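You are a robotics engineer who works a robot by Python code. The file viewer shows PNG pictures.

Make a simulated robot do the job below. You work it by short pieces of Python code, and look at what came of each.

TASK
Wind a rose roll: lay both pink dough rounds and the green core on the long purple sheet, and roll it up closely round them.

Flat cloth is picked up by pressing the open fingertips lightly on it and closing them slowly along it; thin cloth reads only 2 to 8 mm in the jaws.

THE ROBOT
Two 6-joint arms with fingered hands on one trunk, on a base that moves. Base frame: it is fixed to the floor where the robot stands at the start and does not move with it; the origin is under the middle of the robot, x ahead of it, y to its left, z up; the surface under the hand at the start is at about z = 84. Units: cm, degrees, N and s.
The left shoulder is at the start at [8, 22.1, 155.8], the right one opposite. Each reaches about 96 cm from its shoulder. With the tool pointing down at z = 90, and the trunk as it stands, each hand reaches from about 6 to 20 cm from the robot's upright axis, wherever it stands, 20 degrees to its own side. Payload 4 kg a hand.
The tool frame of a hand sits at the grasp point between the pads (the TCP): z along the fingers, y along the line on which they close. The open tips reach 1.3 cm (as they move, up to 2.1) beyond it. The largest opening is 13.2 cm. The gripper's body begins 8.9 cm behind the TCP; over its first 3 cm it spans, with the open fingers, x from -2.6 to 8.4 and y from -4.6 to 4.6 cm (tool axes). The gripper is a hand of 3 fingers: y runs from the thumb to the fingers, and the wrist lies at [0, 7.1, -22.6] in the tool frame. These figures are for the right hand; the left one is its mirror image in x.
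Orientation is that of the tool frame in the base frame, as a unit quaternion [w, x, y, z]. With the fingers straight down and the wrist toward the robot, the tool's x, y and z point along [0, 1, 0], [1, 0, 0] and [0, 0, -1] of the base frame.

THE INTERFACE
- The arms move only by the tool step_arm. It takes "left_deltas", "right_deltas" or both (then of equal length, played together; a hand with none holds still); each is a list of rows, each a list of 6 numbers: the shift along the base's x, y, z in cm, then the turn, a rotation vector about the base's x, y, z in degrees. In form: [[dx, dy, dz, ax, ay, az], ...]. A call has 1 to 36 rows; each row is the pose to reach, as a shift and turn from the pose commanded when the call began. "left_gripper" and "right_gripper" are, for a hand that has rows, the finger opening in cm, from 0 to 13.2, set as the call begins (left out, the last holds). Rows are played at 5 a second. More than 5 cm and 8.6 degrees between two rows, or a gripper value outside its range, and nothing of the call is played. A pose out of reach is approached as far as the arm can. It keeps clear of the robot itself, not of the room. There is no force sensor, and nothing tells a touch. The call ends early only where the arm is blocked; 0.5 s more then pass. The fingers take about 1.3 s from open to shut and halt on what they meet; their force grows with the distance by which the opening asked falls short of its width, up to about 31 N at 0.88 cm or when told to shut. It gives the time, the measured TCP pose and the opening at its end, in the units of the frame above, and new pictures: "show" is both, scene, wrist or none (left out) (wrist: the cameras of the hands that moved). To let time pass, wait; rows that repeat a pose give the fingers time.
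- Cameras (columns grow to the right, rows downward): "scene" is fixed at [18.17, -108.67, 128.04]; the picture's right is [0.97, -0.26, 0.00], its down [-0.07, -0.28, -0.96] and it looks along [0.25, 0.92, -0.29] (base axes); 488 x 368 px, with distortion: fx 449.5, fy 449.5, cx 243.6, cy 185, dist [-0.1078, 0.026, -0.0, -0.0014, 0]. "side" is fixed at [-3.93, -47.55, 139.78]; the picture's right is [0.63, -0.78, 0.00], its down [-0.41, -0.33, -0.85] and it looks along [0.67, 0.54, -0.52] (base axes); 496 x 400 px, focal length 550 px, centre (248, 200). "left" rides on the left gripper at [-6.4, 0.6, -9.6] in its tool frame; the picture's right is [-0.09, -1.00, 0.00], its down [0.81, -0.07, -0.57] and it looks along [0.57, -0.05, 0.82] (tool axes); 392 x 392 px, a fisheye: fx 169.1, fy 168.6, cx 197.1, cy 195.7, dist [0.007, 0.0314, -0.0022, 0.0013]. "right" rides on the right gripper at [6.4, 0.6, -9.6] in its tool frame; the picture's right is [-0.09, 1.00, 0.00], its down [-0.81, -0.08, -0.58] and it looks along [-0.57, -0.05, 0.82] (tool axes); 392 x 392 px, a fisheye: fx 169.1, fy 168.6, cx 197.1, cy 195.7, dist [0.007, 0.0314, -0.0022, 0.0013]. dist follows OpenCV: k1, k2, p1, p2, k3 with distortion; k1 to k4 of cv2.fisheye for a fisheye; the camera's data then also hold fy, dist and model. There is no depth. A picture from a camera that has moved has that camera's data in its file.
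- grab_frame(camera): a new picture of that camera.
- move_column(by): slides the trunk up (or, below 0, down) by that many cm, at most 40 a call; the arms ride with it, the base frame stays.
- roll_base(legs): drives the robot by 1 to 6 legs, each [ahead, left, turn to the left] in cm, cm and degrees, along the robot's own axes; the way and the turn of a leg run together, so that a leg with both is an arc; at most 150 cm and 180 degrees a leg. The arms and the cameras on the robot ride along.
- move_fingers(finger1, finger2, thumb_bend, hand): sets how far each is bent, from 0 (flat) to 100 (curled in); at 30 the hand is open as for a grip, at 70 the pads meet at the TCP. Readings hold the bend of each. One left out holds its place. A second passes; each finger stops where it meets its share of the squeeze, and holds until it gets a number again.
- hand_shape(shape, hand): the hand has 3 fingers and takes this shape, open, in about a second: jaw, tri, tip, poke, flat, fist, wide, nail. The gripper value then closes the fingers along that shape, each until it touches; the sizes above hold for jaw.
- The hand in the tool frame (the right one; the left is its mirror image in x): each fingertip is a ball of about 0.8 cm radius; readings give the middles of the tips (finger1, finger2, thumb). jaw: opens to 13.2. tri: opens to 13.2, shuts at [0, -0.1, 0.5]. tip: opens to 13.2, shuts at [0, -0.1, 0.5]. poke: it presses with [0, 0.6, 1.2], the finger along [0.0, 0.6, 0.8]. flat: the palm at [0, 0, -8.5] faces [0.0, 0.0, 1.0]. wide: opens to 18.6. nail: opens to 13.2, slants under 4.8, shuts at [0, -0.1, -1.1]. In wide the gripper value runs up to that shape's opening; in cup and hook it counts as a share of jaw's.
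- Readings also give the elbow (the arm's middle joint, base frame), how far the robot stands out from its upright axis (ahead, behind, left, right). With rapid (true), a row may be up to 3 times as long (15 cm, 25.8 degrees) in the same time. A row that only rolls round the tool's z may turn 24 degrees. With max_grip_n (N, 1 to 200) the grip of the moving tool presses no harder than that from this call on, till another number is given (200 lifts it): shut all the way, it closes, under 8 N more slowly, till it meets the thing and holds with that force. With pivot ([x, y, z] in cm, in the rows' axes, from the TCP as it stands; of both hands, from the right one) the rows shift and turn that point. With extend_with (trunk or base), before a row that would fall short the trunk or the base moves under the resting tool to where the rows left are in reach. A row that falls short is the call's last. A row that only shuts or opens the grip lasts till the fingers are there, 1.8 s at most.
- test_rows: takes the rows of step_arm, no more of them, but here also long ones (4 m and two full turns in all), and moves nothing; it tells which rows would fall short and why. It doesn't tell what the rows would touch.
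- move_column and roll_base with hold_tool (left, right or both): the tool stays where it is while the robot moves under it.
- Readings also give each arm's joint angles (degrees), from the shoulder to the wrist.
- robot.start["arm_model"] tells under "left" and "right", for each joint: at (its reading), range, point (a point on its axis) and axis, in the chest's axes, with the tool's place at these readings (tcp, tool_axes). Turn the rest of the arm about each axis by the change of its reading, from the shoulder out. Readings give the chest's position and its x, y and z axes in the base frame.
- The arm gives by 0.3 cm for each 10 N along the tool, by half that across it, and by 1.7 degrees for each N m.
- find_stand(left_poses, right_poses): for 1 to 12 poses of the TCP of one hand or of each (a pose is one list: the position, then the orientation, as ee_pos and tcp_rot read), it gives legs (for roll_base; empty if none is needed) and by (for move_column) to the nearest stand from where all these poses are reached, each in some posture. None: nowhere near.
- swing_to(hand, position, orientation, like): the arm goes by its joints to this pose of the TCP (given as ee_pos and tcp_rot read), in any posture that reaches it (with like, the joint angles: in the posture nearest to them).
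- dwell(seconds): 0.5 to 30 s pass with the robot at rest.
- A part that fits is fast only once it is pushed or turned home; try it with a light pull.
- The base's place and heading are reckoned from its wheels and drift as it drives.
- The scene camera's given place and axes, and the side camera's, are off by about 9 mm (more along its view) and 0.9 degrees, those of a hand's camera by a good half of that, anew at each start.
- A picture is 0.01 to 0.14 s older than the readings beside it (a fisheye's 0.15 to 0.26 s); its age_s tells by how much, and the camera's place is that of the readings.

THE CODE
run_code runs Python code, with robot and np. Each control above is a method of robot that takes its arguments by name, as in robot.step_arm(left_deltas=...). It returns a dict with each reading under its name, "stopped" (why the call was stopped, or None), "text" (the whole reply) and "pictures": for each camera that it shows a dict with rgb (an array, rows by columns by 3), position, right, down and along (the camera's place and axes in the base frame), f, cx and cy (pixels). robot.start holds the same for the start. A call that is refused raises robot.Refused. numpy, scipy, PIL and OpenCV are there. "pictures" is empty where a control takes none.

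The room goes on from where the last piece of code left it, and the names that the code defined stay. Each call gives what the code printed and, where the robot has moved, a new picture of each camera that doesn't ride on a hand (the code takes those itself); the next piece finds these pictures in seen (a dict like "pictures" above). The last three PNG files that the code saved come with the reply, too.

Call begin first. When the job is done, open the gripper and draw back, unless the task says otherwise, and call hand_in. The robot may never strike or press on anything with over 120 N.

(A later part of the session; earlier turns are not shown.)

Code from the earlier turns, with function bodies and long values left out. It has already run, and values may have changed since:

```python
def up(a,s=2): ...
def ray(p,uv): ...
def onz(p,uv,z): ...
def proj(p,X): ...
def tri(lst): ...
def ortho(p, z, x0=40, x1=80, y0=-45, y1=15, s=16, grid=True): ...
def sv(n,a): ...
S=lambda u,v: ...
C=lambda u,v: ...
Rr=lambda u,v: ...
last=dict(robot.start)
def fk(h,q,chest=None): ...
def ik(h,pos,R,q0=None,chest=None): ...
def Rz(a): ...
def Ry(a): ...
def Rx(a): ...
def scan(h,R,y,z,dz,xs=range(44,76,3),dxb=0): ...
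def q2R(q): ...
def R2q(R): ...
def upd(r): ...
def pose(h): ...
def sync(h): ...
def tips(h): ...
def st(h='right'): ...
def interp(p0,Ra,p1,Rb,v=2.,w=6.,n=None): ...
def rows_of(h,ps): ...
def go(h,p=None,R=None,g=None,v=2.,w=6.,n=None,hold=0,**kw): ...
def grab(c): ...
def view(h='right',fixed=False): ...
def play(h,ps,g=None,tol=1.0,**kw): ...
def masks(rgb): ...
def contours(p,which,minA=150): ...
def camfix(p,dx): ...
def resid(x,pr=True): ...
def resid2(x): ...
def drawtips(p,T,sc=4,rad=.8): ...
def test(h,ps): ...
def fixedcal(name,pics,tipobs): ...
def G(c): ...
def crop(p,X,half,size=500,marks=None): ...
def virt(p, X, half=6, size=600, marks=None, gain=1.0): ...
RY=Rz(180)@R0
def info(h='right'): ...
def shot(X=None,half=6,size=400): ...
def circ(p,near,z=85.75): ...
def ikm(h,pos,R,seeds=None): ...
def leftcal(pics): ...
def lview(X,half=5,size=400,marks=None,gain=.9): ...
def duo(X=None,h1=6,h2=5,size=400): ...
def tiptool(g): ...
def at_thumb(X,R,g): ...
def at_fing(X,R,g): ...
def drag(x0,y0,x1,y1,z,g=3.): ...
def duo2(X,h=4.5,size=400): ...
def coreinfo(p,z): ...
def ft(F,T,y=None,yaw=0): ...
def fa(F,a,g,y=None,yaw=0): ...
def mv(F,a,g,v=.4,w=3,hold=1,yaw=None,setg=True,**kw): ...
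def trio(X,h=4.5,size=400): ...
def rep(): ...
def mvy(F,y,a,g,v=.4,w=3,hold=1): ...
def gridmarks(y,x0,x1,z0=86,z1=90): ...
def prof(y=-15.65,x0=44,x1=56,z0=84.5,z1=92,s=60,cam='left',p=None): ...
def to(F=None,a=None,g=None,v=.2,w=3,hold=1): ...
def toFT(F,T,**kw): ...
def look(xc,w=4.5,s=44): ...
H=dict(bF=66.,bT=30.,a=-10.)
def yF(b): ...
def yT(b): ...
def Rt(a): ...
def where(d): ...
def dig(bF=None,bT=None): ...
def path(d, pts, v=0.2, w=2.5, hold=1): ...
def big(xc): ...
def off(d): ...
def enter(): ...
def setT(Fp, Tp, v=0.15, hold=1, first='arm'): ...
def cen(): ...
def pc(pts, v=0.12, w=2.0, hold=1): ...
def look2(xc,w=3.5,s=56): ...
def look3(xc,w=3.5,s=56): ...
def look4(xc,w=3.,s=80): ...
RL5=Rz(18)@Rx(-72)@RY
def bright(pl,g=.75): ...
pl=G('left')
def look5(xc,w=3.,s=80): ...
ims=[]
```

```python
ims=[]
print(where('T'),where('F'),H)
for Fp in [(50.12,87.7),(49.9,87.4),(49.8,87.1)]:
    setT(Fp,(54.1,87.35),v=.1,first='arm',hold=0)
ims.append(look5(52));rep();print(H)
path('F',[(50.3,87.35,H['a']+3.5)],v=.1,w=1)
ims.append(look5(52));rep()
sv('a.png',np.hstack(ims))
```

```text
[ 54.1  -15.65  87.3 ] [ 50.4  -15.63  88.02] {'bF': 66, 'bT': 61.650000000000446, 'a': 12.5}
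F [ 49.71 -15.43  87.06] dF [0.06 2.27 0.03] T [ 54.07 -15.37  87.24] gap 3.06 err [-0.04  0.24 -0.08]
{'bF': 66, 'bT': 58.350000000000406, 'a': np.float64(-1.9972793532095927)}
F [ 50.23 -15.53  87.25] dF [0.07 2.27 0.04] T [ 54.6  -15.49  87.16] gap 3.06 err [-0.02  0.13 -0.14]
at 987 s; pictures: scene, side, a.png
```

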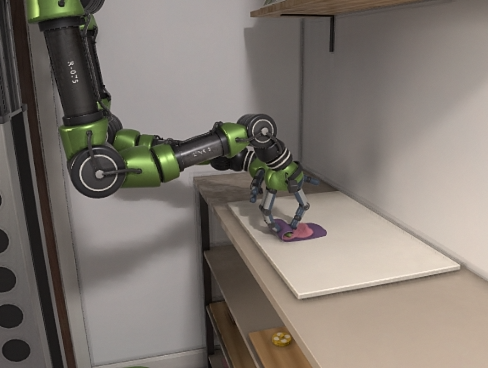

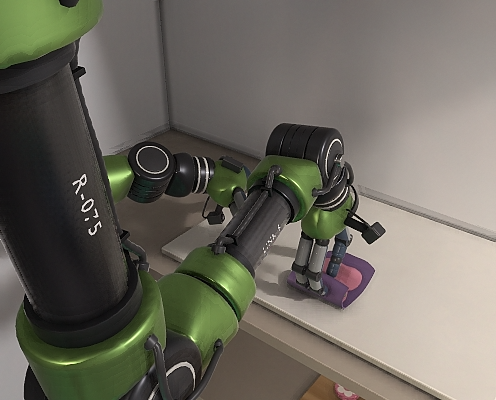

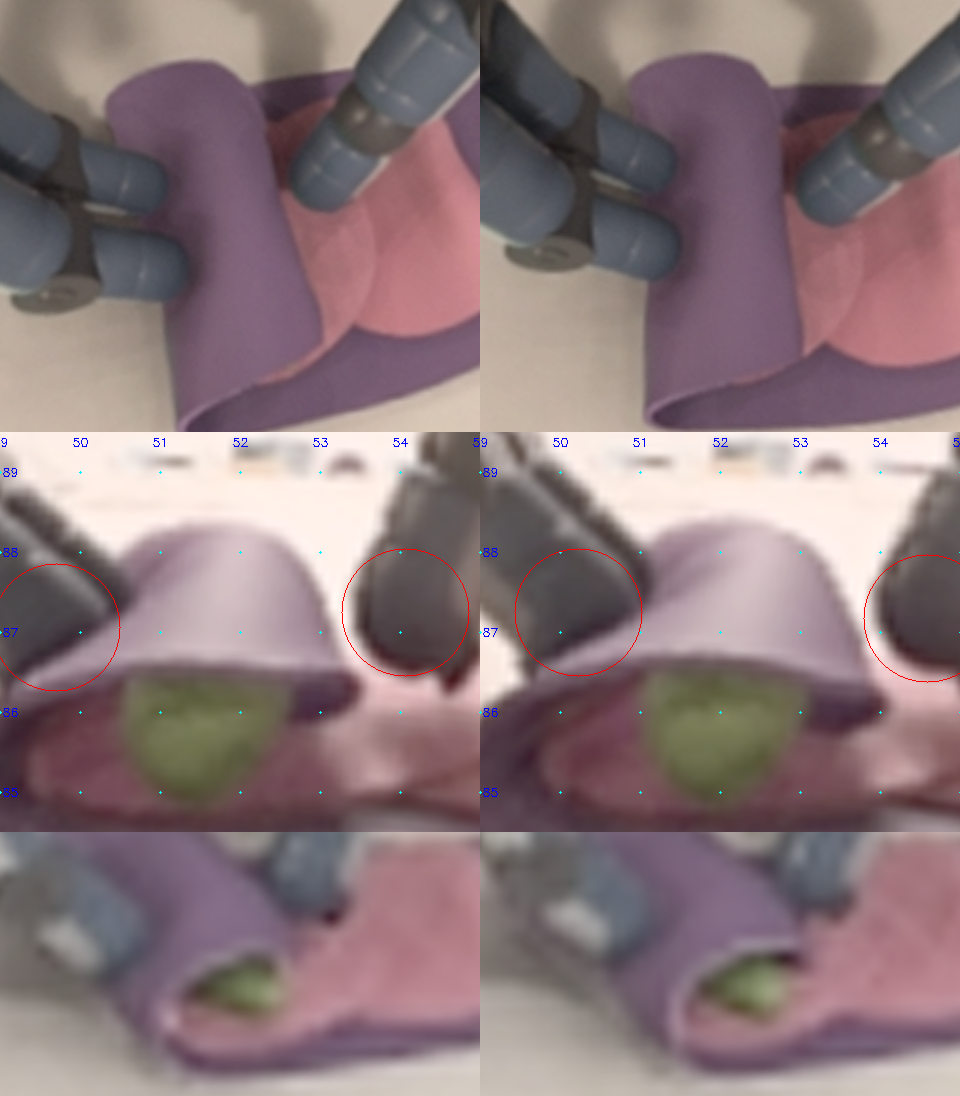

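```python
ims=[]
path('F',[(50.75,87.95,5)],v=.1,w=1)
ims.append(look5(52.5));rep()
path('F',[(51.35,88.4,9)],v=.1,w=1)
ims.append(look5(52.5));rep()
sv('a.png',np.hstack(ims))
```

```text
F [ 50.63 -15.54  87.89] dF [0.07 2.27 0.03] T [ 54.99 -15.49  87.54] gap 3.05 err [-0.07  0.12 -0.1 ]
F [ 51.21 -15.39  88.34] dF [0.06 2.27 0.03] T [ 55.53 -15.34  87.7 ] gap 3.04 err [-0.1   0.27 -0.1 ]
at 992 s; pictures: scene, side, a.png
```

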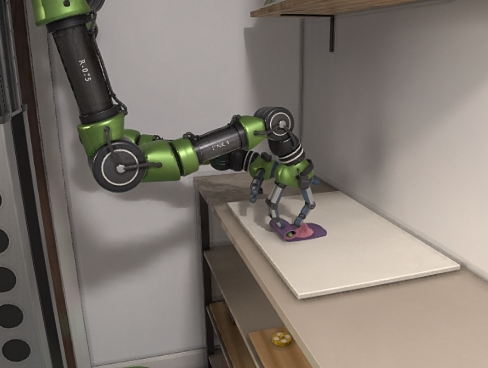

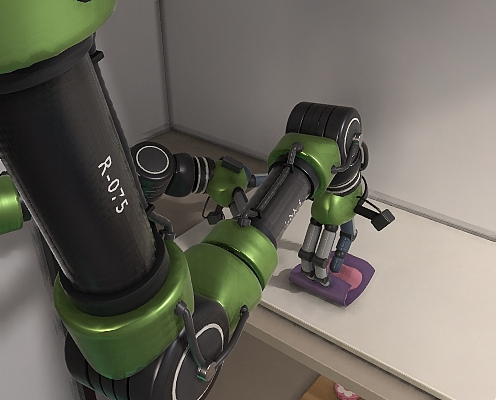

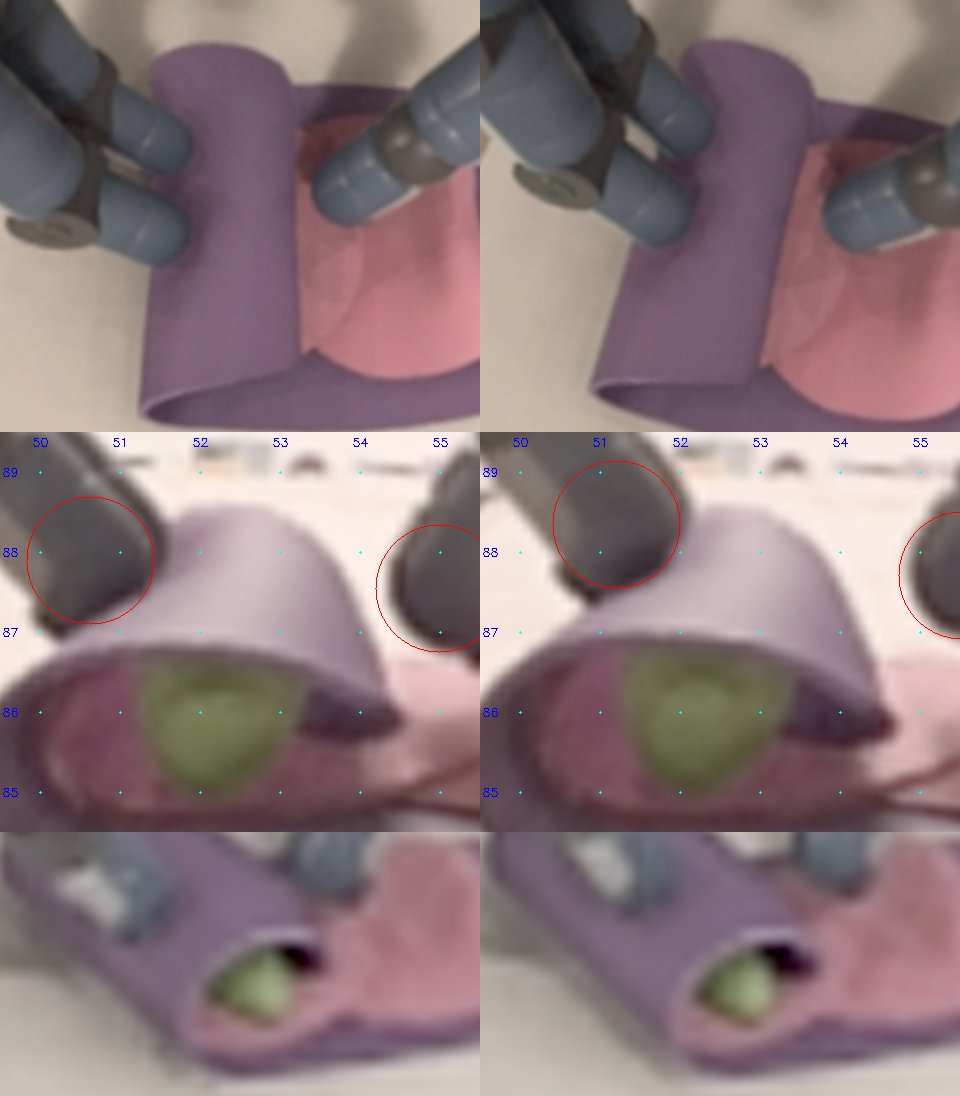

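```python
ims=[]
path('F',[(51.2,88.45,2)],v=.1,w=1.5,hold=0)
dig(bT=47)
path('F',[(50.4,88.35,1)],v=.1,w=1)
ims.append(look5(52.3));rep()
path('F',[(49.6,87.75,-3)],v=.1,w=1)
ims.append(look5(52.3));rep()
sv('a.png',np.hstack(ims))
```

```text
F [ 50.28 -15.53  88.21] dF [0.06 2.27 0.02] T [ 56.47 -15.47  88.13] gap 4.79 err [-0.07  0.14 -0.18]
F [ 49.57 -15.51  87.58] dF [0.06 2.27 0.04] T [ 55.75 -15.46  87.92] gap 4.78 err [ 0.03  0.15 -0.21]
at 1000 s; pictures: scene, side, a.png
```

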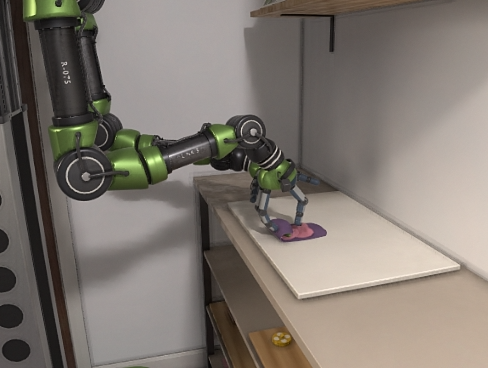

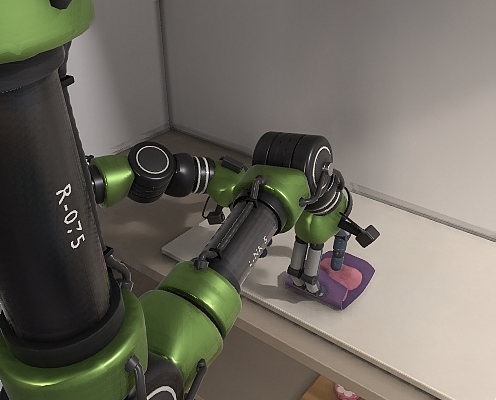

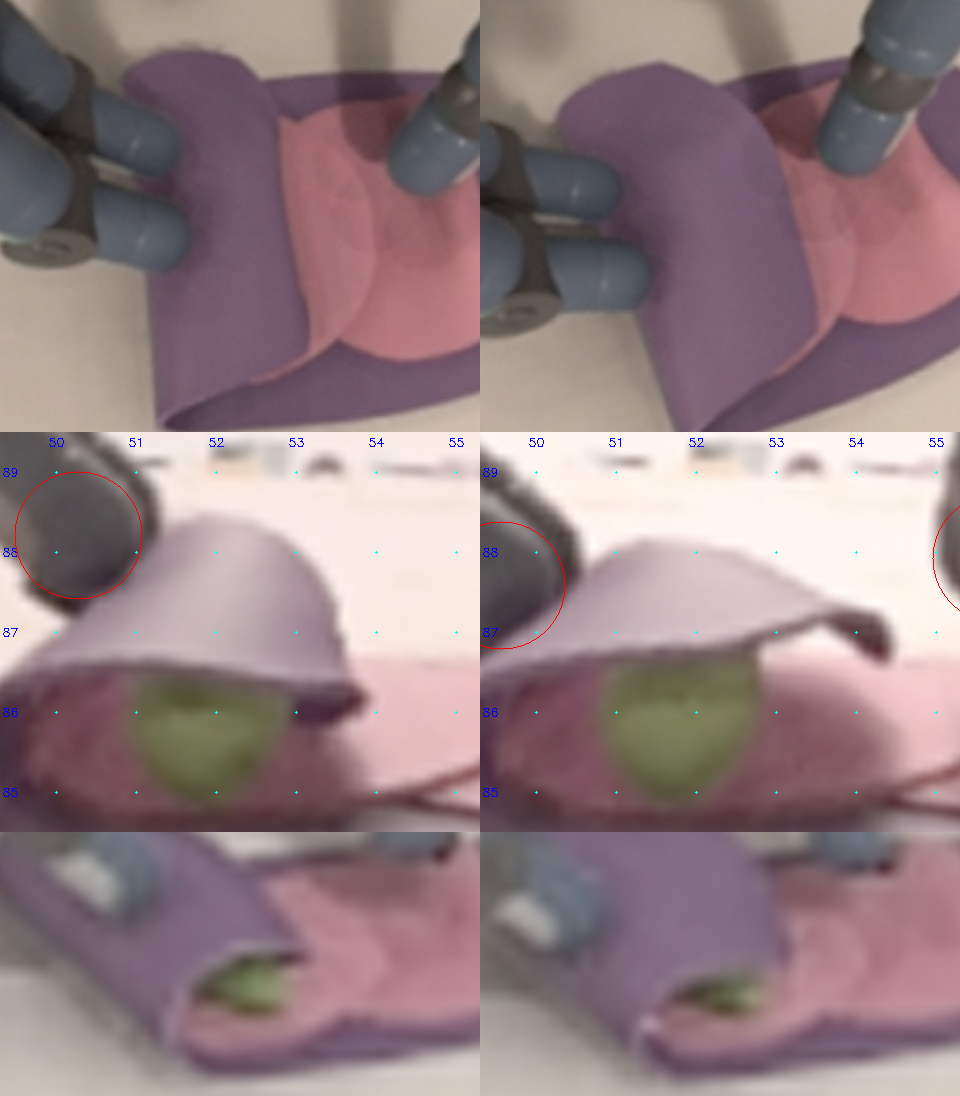

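```python
ims=[]
path('F',[(48.85,87.4,-8),(48.4,87.0,-12),(48.3,86.7,-14)],v=.12,w=1.5)
ims.append(look5(51.3));rep()
path('F',[(49.1,86.9,-16)],v=.08,w=1)
ims.append(look5(51.8));rep()
sv('a.png',np.hstack(ims))
```

```text
F [ 48.22 -15.62  86.6 ] dF [0.05 2.27 0.04] T [ 54.22 -15.56  88.14] gap 4.78 err [-0.02  0.05 -0.12]
F [ 49.09 -15.56  86.83] dF [0.05 2.27 0.05] T [ 55.03 -15.52  88.57] gap 4.78 err [ 0.05  0.1  -0.1 ]
at 1008 s; pictures: scene, side, a.png
```

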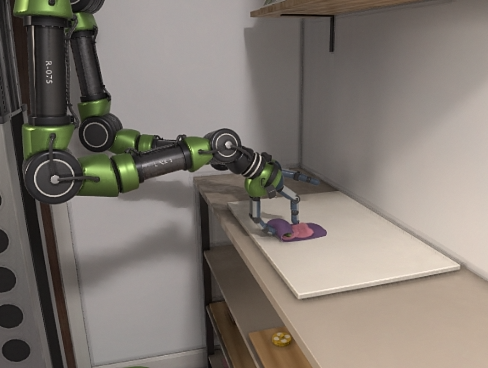

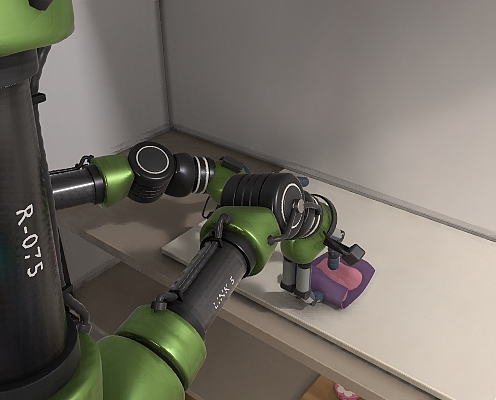

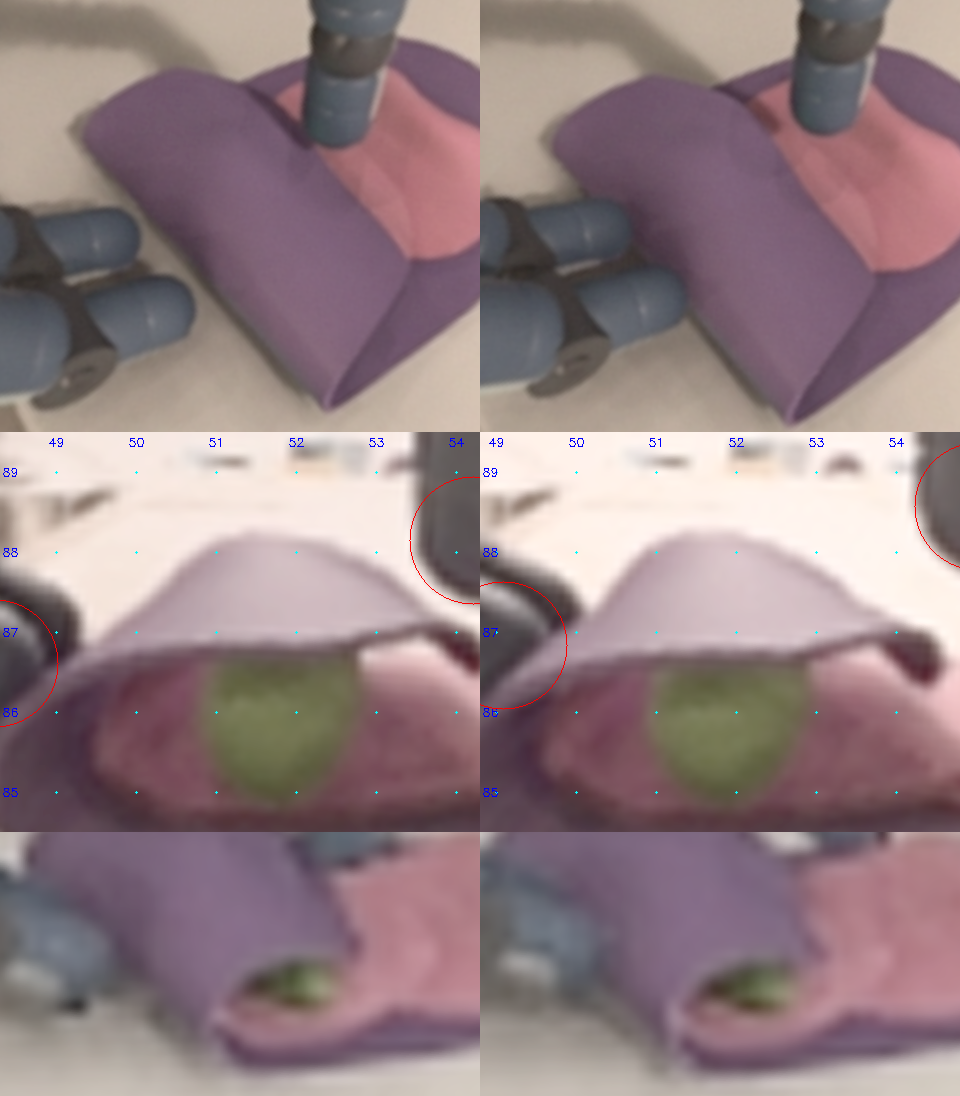

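```python
ims=[]
path('F',[(49.6,87.05,-20)],v=.08,w=1)
ims.append(look5(52.3));rep()
setT((49.6,87.0),(53.8,89.0),v=.12)
setT((49.6,86.95),(53.75,88.3),v=.1)
setT((49.6,86.9),(53.6,87.9),v=.1)
ims.append(look5(52.3));rep();print(H)
sv('a.png',np.hstack(ims))
```

```text
F [ 49.41 -15.49  87.22] dF [0.04 2.27 0.04] T [ 55.21 -15.42  89.37] gap 4.78 err [-0.13  0.18  0.15]
F [ 49.53 -15.54  86.86] dF [0.05 2.27 0.04] T [ 53.71 -15.56  87.85] gap 2.91 err [-0.02  0.13 -0.06]
{'bF': 66, 'bT': 59.50000000000042, 'a': np.float64(-12.645420396532936)}
at 1017 s; pictures: scene, side, a.png
```

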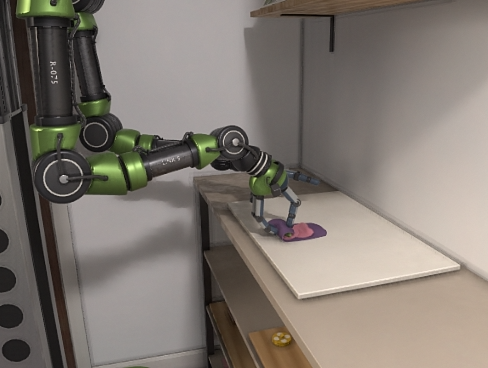

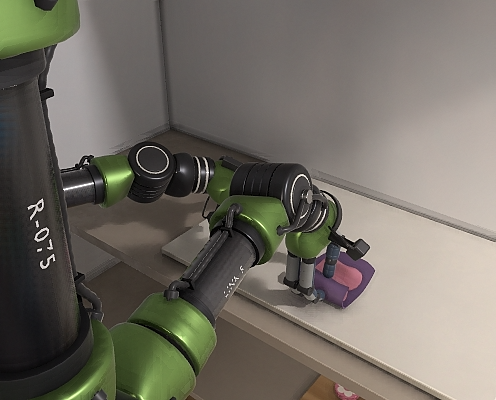

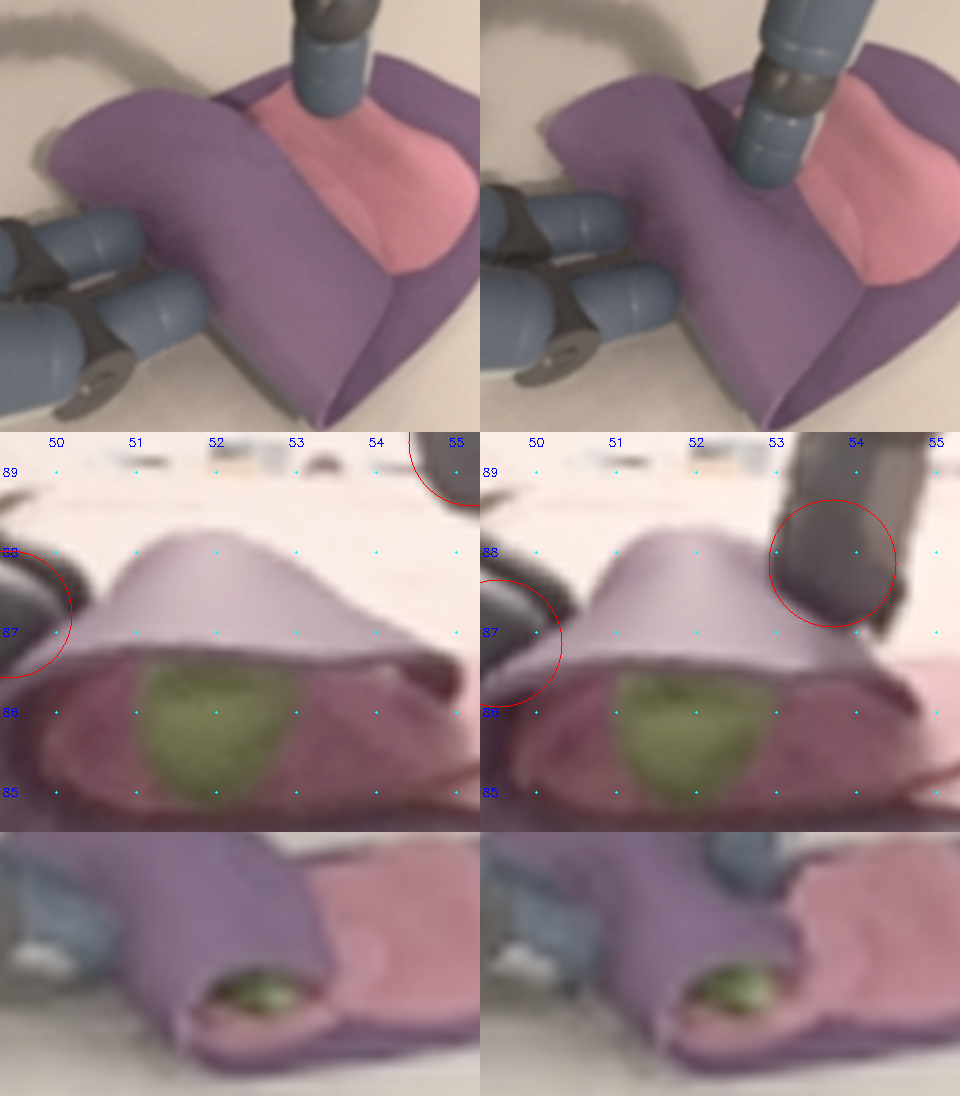

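```python
ims=[]
setT((49.45,86.8),(53.25,87.9),v=.08)
setT((49.05,86.8),(52.8,87.95),v=.08)
ims.append(look5(52));rep();print(H)
setT((48.6,86.8),(52.35,87.95),v=.08)
ims.append(look5(51.5));rep();print(H)
sv('a.png',np.hstack(ims))
```

```text
F [ 49.03 -15.53  86.68] dF [0.05 2.27 0.05] T [ 52.93 -15.57  87.84] gap 2.74 err [ 0.04  0.13 -0.14]
{'bF': 66, 'bT': 60.50000000000043, 'a': np.float64(-15.588670448871024)}
F [ 48.64 -15.47  86.77] dF [0.05 2.27 0.05] T [ 52.54 -15.51  87.94] gap 2.74 err [ 0.1   0.19 -0.05]
{'bF': 66, 'bT': 60.50000000000043, 'a': np.float64(-15.588670448871024)}
at 1023 s; pictures: scene, side, a.png
```

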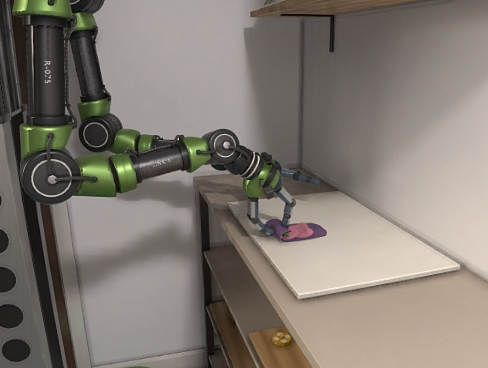

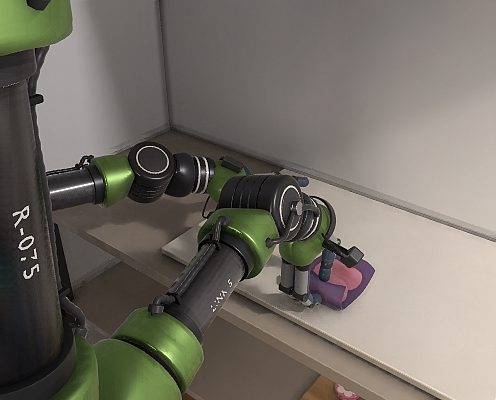

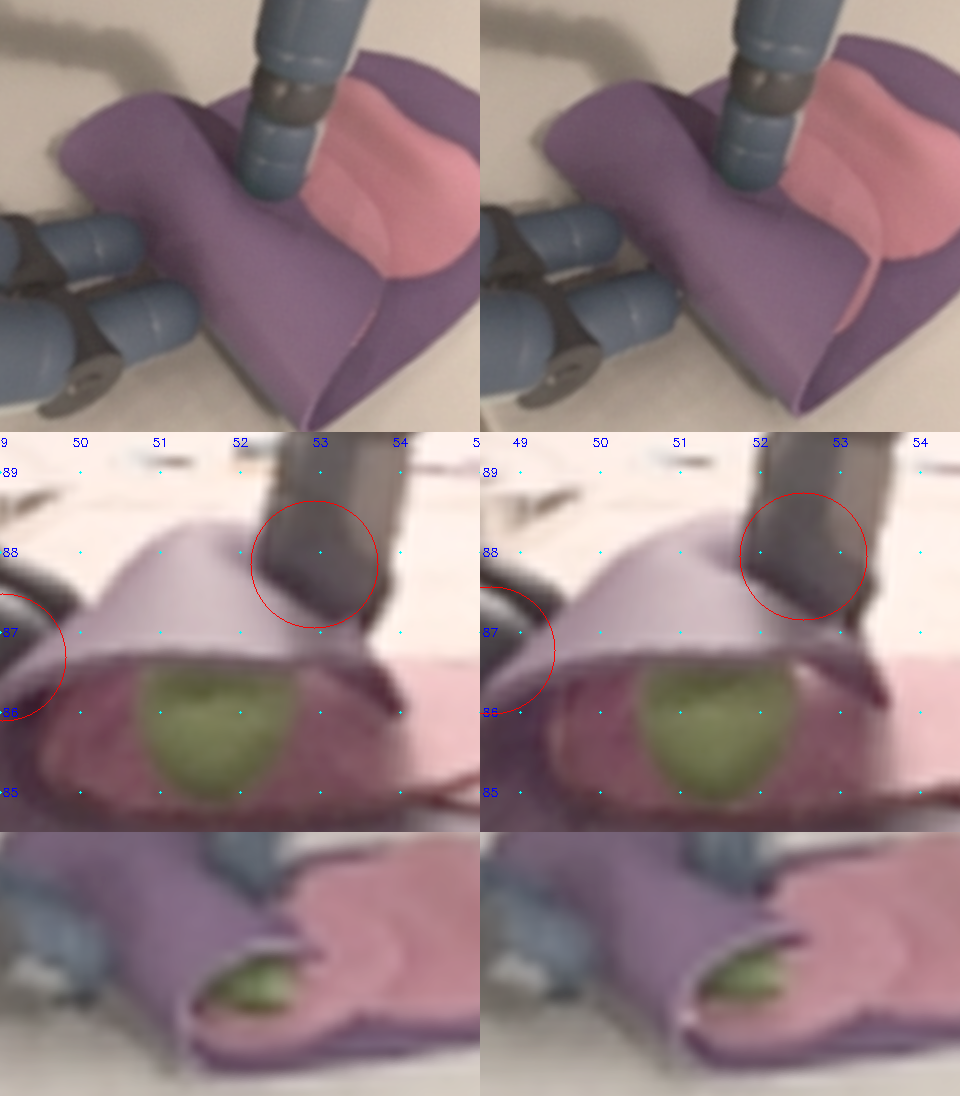

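```python
ims=[]
setT((48.15,86.8),(51.85,88.05),v=.08)
ims.append(look5(51.2));rep();print(H)
setT((48.1,86.75),(52.0,87.6),v=.08)
ims.append(look5(51.2));rep();print(H)
sv('a.png',np.hstack(ims))
```

```text
F [ 48.08 -15.7   86.73] dF [0.05 2.27 0.04] T [ 51.95 -15.73  87.98] gap 2.74 err [-0.01 -0.03 -0.09]
{'bF': 66, 'bT': 60.80000000000044, 'a': np.float64(-17.200443851347476)}
F [ 48.08 -15.55  86.8 ] dF [0.05 2.27 0.05] T [ 52.07 -15.59  87.64] gap 2.74 err [0.04 0.11 0.03]
{'bF': 66, 'bT': 60.30000000000043, 'a': np.float64(-10.858844823517956)}
at 1029 s; pictures: scene, side, a.png
```

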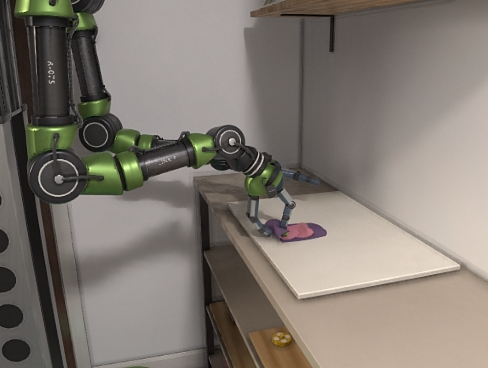

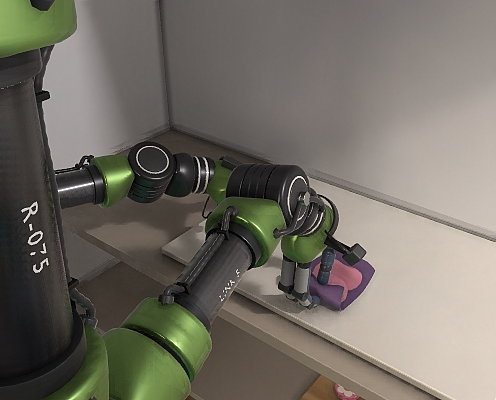

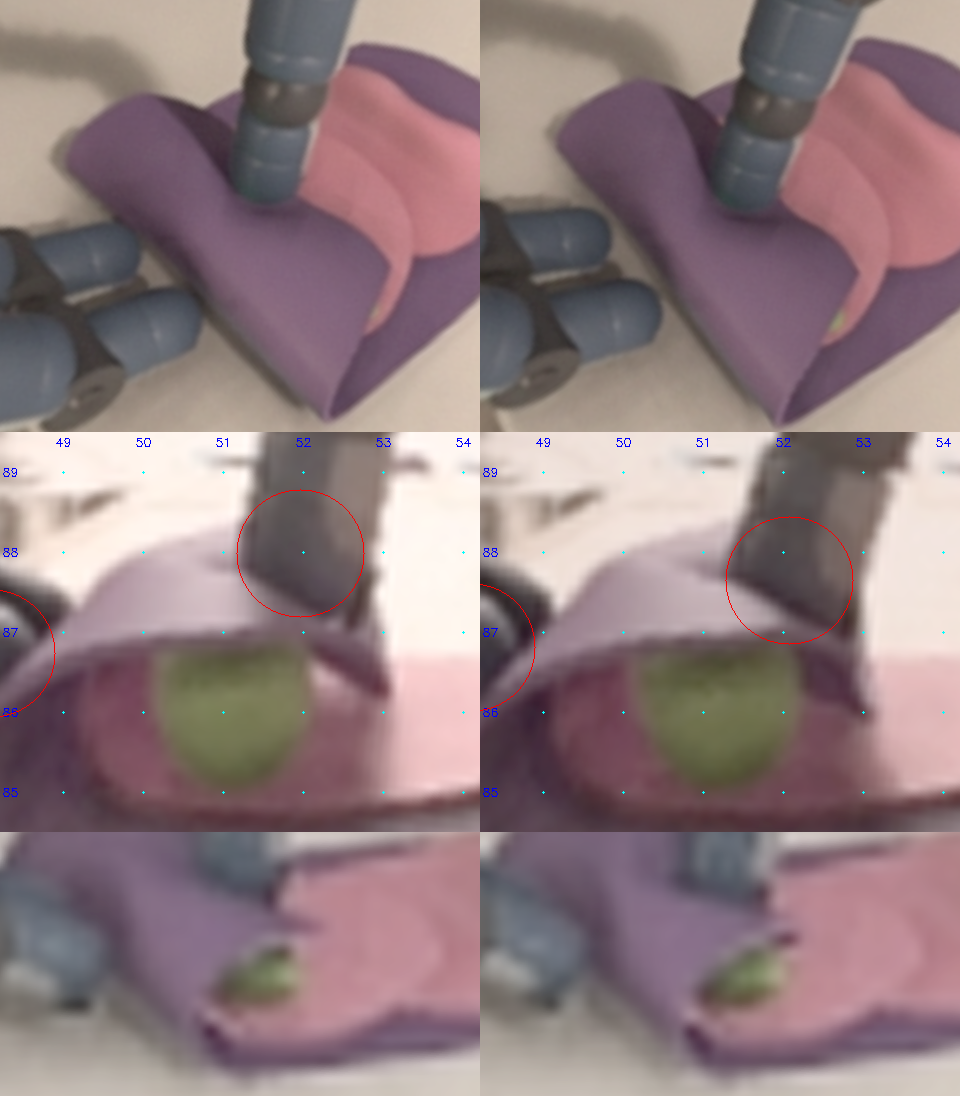

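```python
ims=[]
setT((48.45,86.75),(52.5,87.75),v=.08)
setT((48.8,86.75),(52.95,87.45),v=.08)
ims.append(look5(51.5));rep();print(H)
setT((48.7,86.75),(52.7,87.2),v=.06)
ims.append(look5(51.5));rep();print(H)
sv('a.png',np.hstack(ims))
```

```text
F [ 48.81 -15.35  86.64] dF [0.05 2.27 0.04] T [ 52.95 -15.35  87.32] gap 2.85 err [ 0.06  0.31 -0.14]
{'bF': 66, 'bT': 59.200000000000415, 'a': np.float64(-8.213110647857885)}
F [ 48.58 -15.49  86.74] dF [0.06 2.27 0.03] T [ 52.64 -15.48  87.21] gap 2.73 err [-0.07  0.17 -0.04]
{'bF': 66, 'bT': 60.10000000000043, 'a': np.float64(-4.994042731802074)}
at 1036 s; pictures: scene, side, a.png
```

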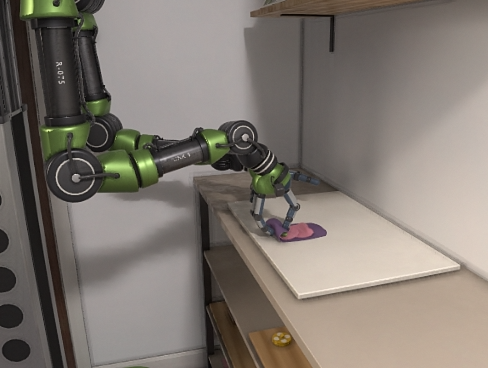

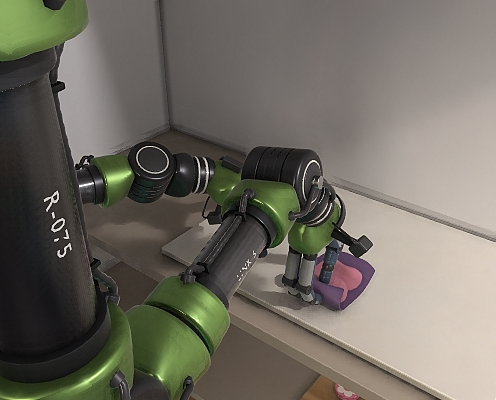

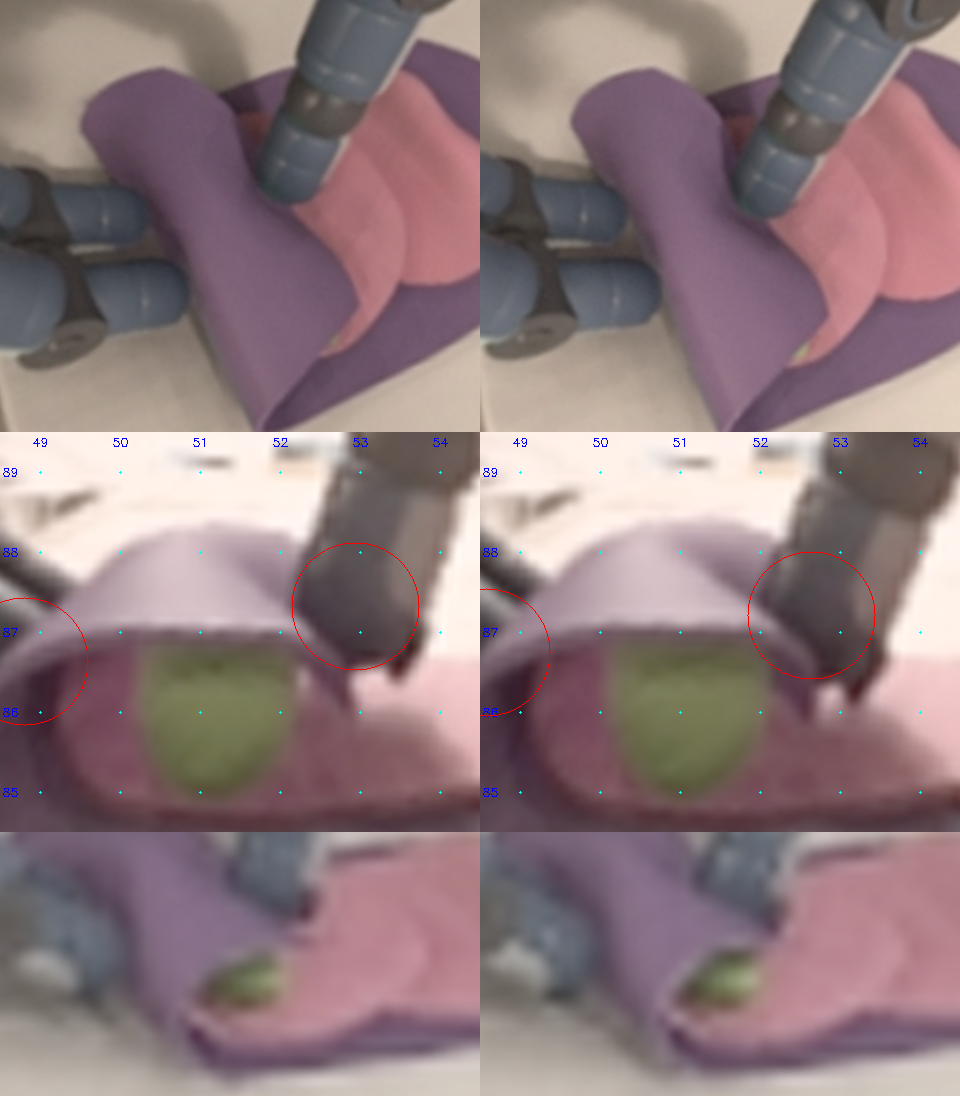

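```python
ims=[]
setT((48.35,86.75),(52.35,87.8),v=.06)
ims.append(look5(51.2));rep();print(H)
setT((48.55,86.75),(52.6,87.6),v=.06)
setT((48.55,86.75),(52.6,87.15),v=.06)
ims.append(look5(51.2));rep();print(H)
sv('a.png',np.hstack(ims))
```

```text
F [ 48.16 -15.42  86.64] dF [0.06 2.27 0.04] T [ 52.35 -15.41  87.69] gap 2.91 err [-0.13  0.24 -0.14]
{'bF': 66, 'bT': 59.40000000000042, 'a': np.float64(-13.322977933113524)}
F [ 48.39 -15.44  86.59] dF [0.06 2.27 0.03] T [ 52.68 -15.43  86.99] gap 2.91 err [-0.11  0.22 -0.19]
{'bF': 66, 'bT': 59.80000000000042, 'a': np.float64(-4.232970189622825)}
at 1043 s; pictures: scene, side, a.png
```

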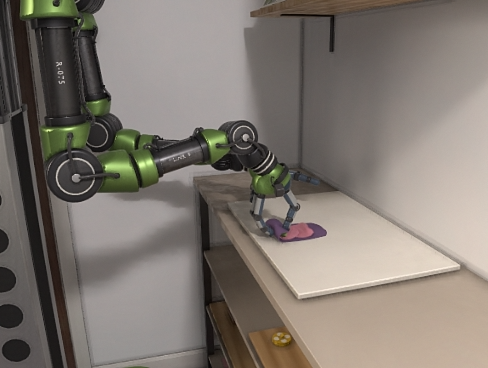

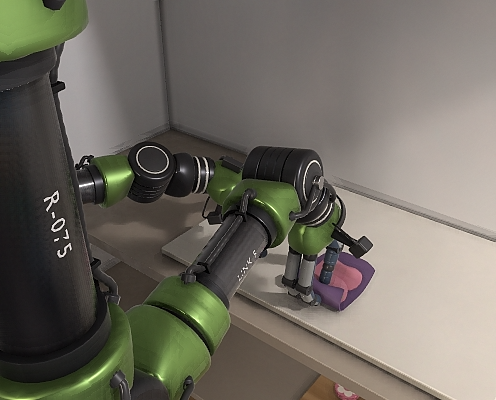

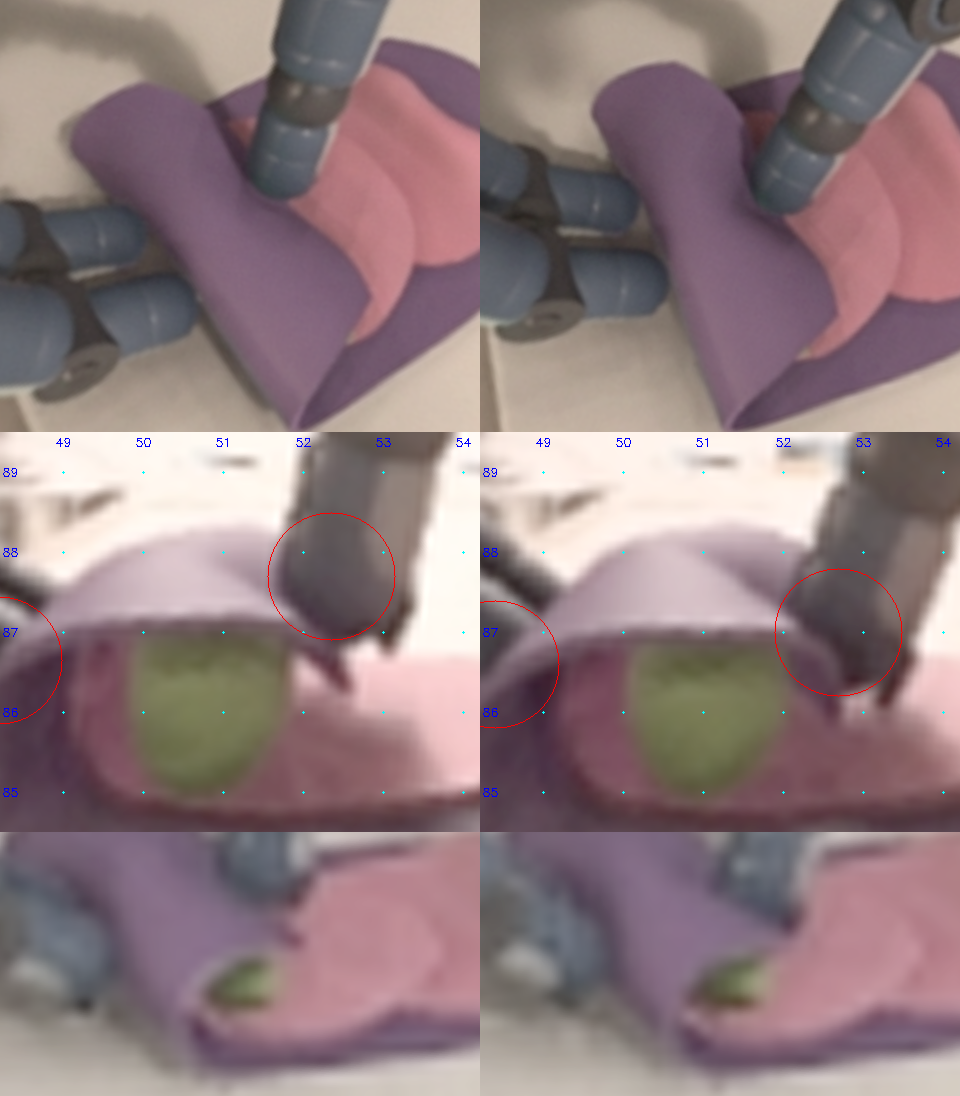

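```python
ims=[]
path('T',[(52.25,87.3,-6.5)],v=.05,w=1)
ims.append(look5(51));rep();print(H)
path('T',[(51.85,87.35,-7)],v=.05,w=1)
ims.append(look5(51));rep();print(H)
sv('a.png',np.hstack(ims))
```

```text
F [ 48.12 -15.67  86.71] dF [0.06 2.27 0.03] T [ 52.4  -15.65  87.24] gap 2.9 err [-0.04  0.   -0.07]
{'bF': 66, 'bT': 59.80000000000042, 'a': -6.5}
F [ 47.76 -15.61  86.56] dF [0.06 2.27 0.03] T [ 52.03 -15.59  87.15] gap 2.9 err [-0.01  0.06 -0.23]
{'bF': 66, 'bT': 59.80000000000042, 'a': -7}
at 1048 s; pictures: scene, side, a.png
```

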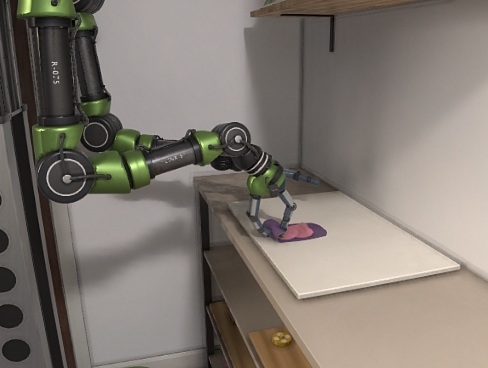

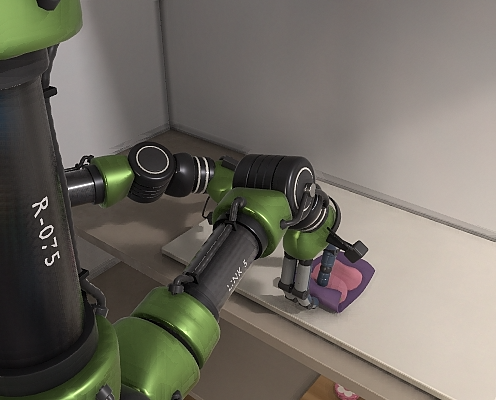

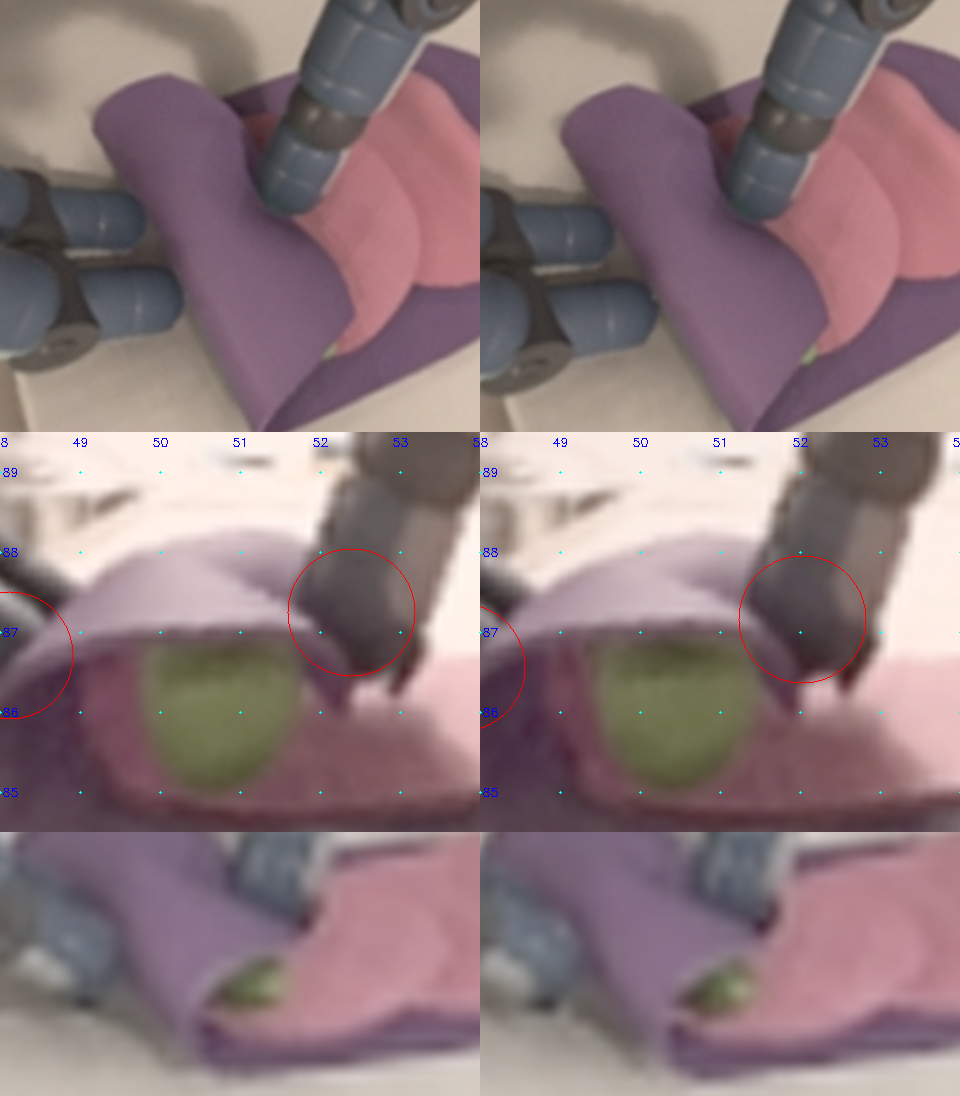

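```python
ims=[]
path('T',[(51.55,87.3,-6.5)],v=.05,w=1)
ims.append(look5(50.6));rep();print(H)
setT((47.85,86.78),(51.6,87.2),v=.06,first='arm')
ims.append(look5(50.6));rep();print(H)
sv('a.png',np.hstack(ims))
```

```text
F [ 47.53 -15.5   86.68] dF [0.06 2.27 0.03] T [ 51.81 -15.49  87.22] gap 2.92 err [ 0.07  0.16 -0.1 ]
{'bF': 66, 'bT': 59.80000000000042, 'a': -6.5}
F [ 47.8  -15.53  86.72] dF [0.06 2.27 0.03] T [ 51.78 -15.51  87.06] gap 2.63 err [ 0.01  0.13 -0.09]
{'bF': 66, 'bT': 61.60000000000045, 'a': np.float64(-4.873241883049996)}
at 1054 s; pictures: scene, side, a.png
```

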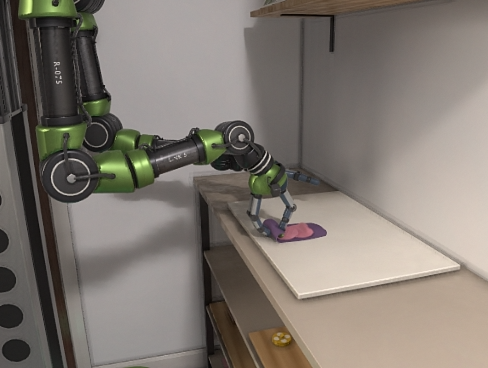

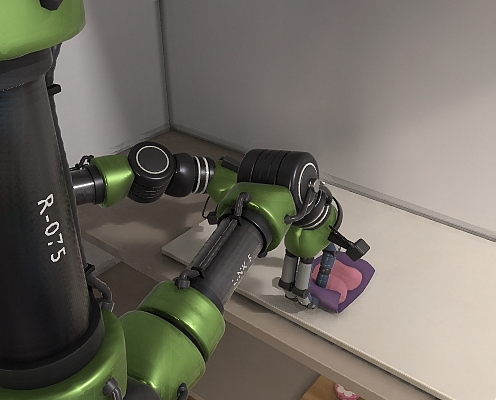

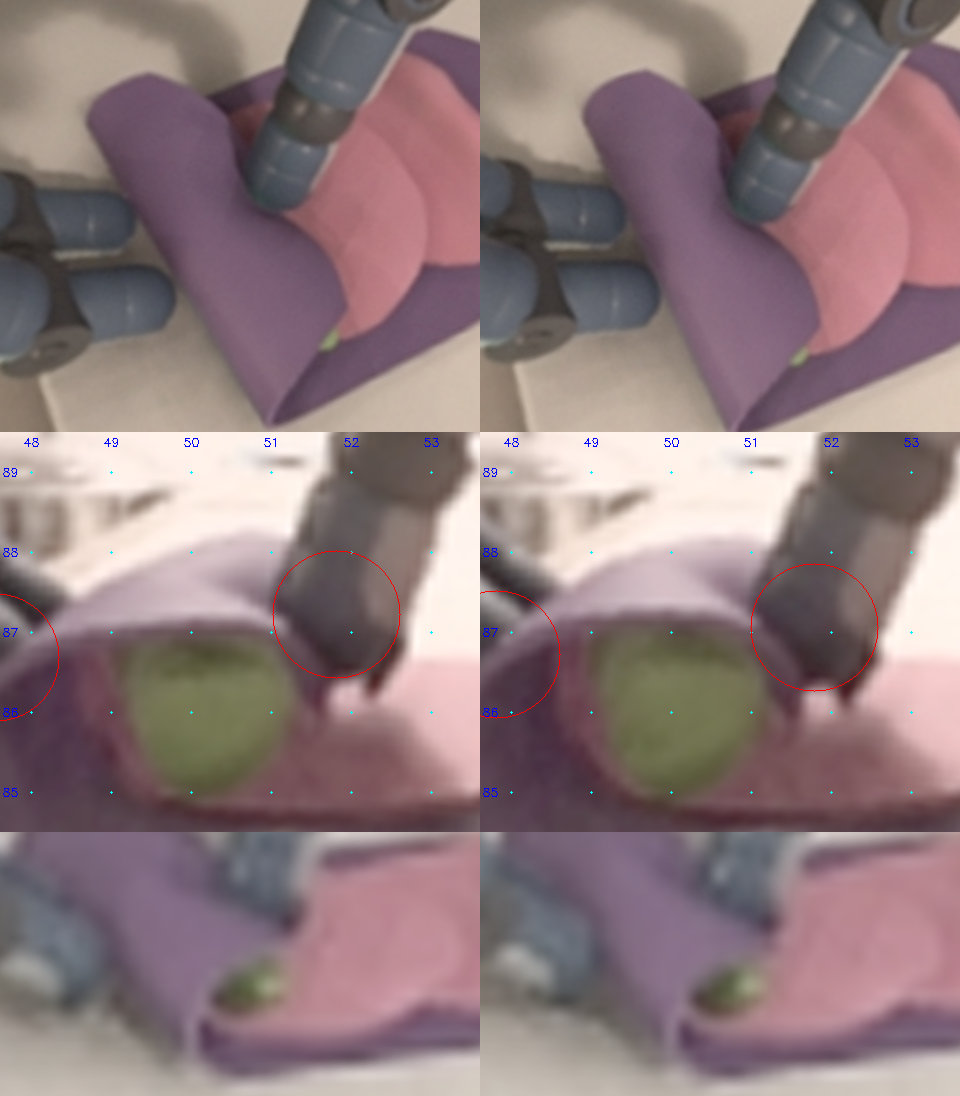

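```python
ims=[]
print(where('F'),where('T'))
path('F',[(48.25,86.95,-2.5)],v=.07,w=1)
ims.append(look5(50.8));rep()
path('F',[(48.65,87.15,-1)],v=.07,w=1)
ims.append(look5(51));rep()
sv('a.png',np.hstack(ims))
```

```text
[ 47.85 -15.65  86.78] [ 51.6  -15.65  87.2 ]
F [ 48.14 -15.49  86.87] dF [0.06 2.27 0.03] T [ 52.04 -15.5   87.15] gap 2.57 err [-0.06  0.18 -0.11]
F [ 48.43 -15.63  87.18] dF [0.06 2.27 0.03] T [ 52.34 -15.64  87.35] gap 2.58 err [-0.17  0.04 -0.01]
at 1058 s; pictures: scene, side, a.png
```

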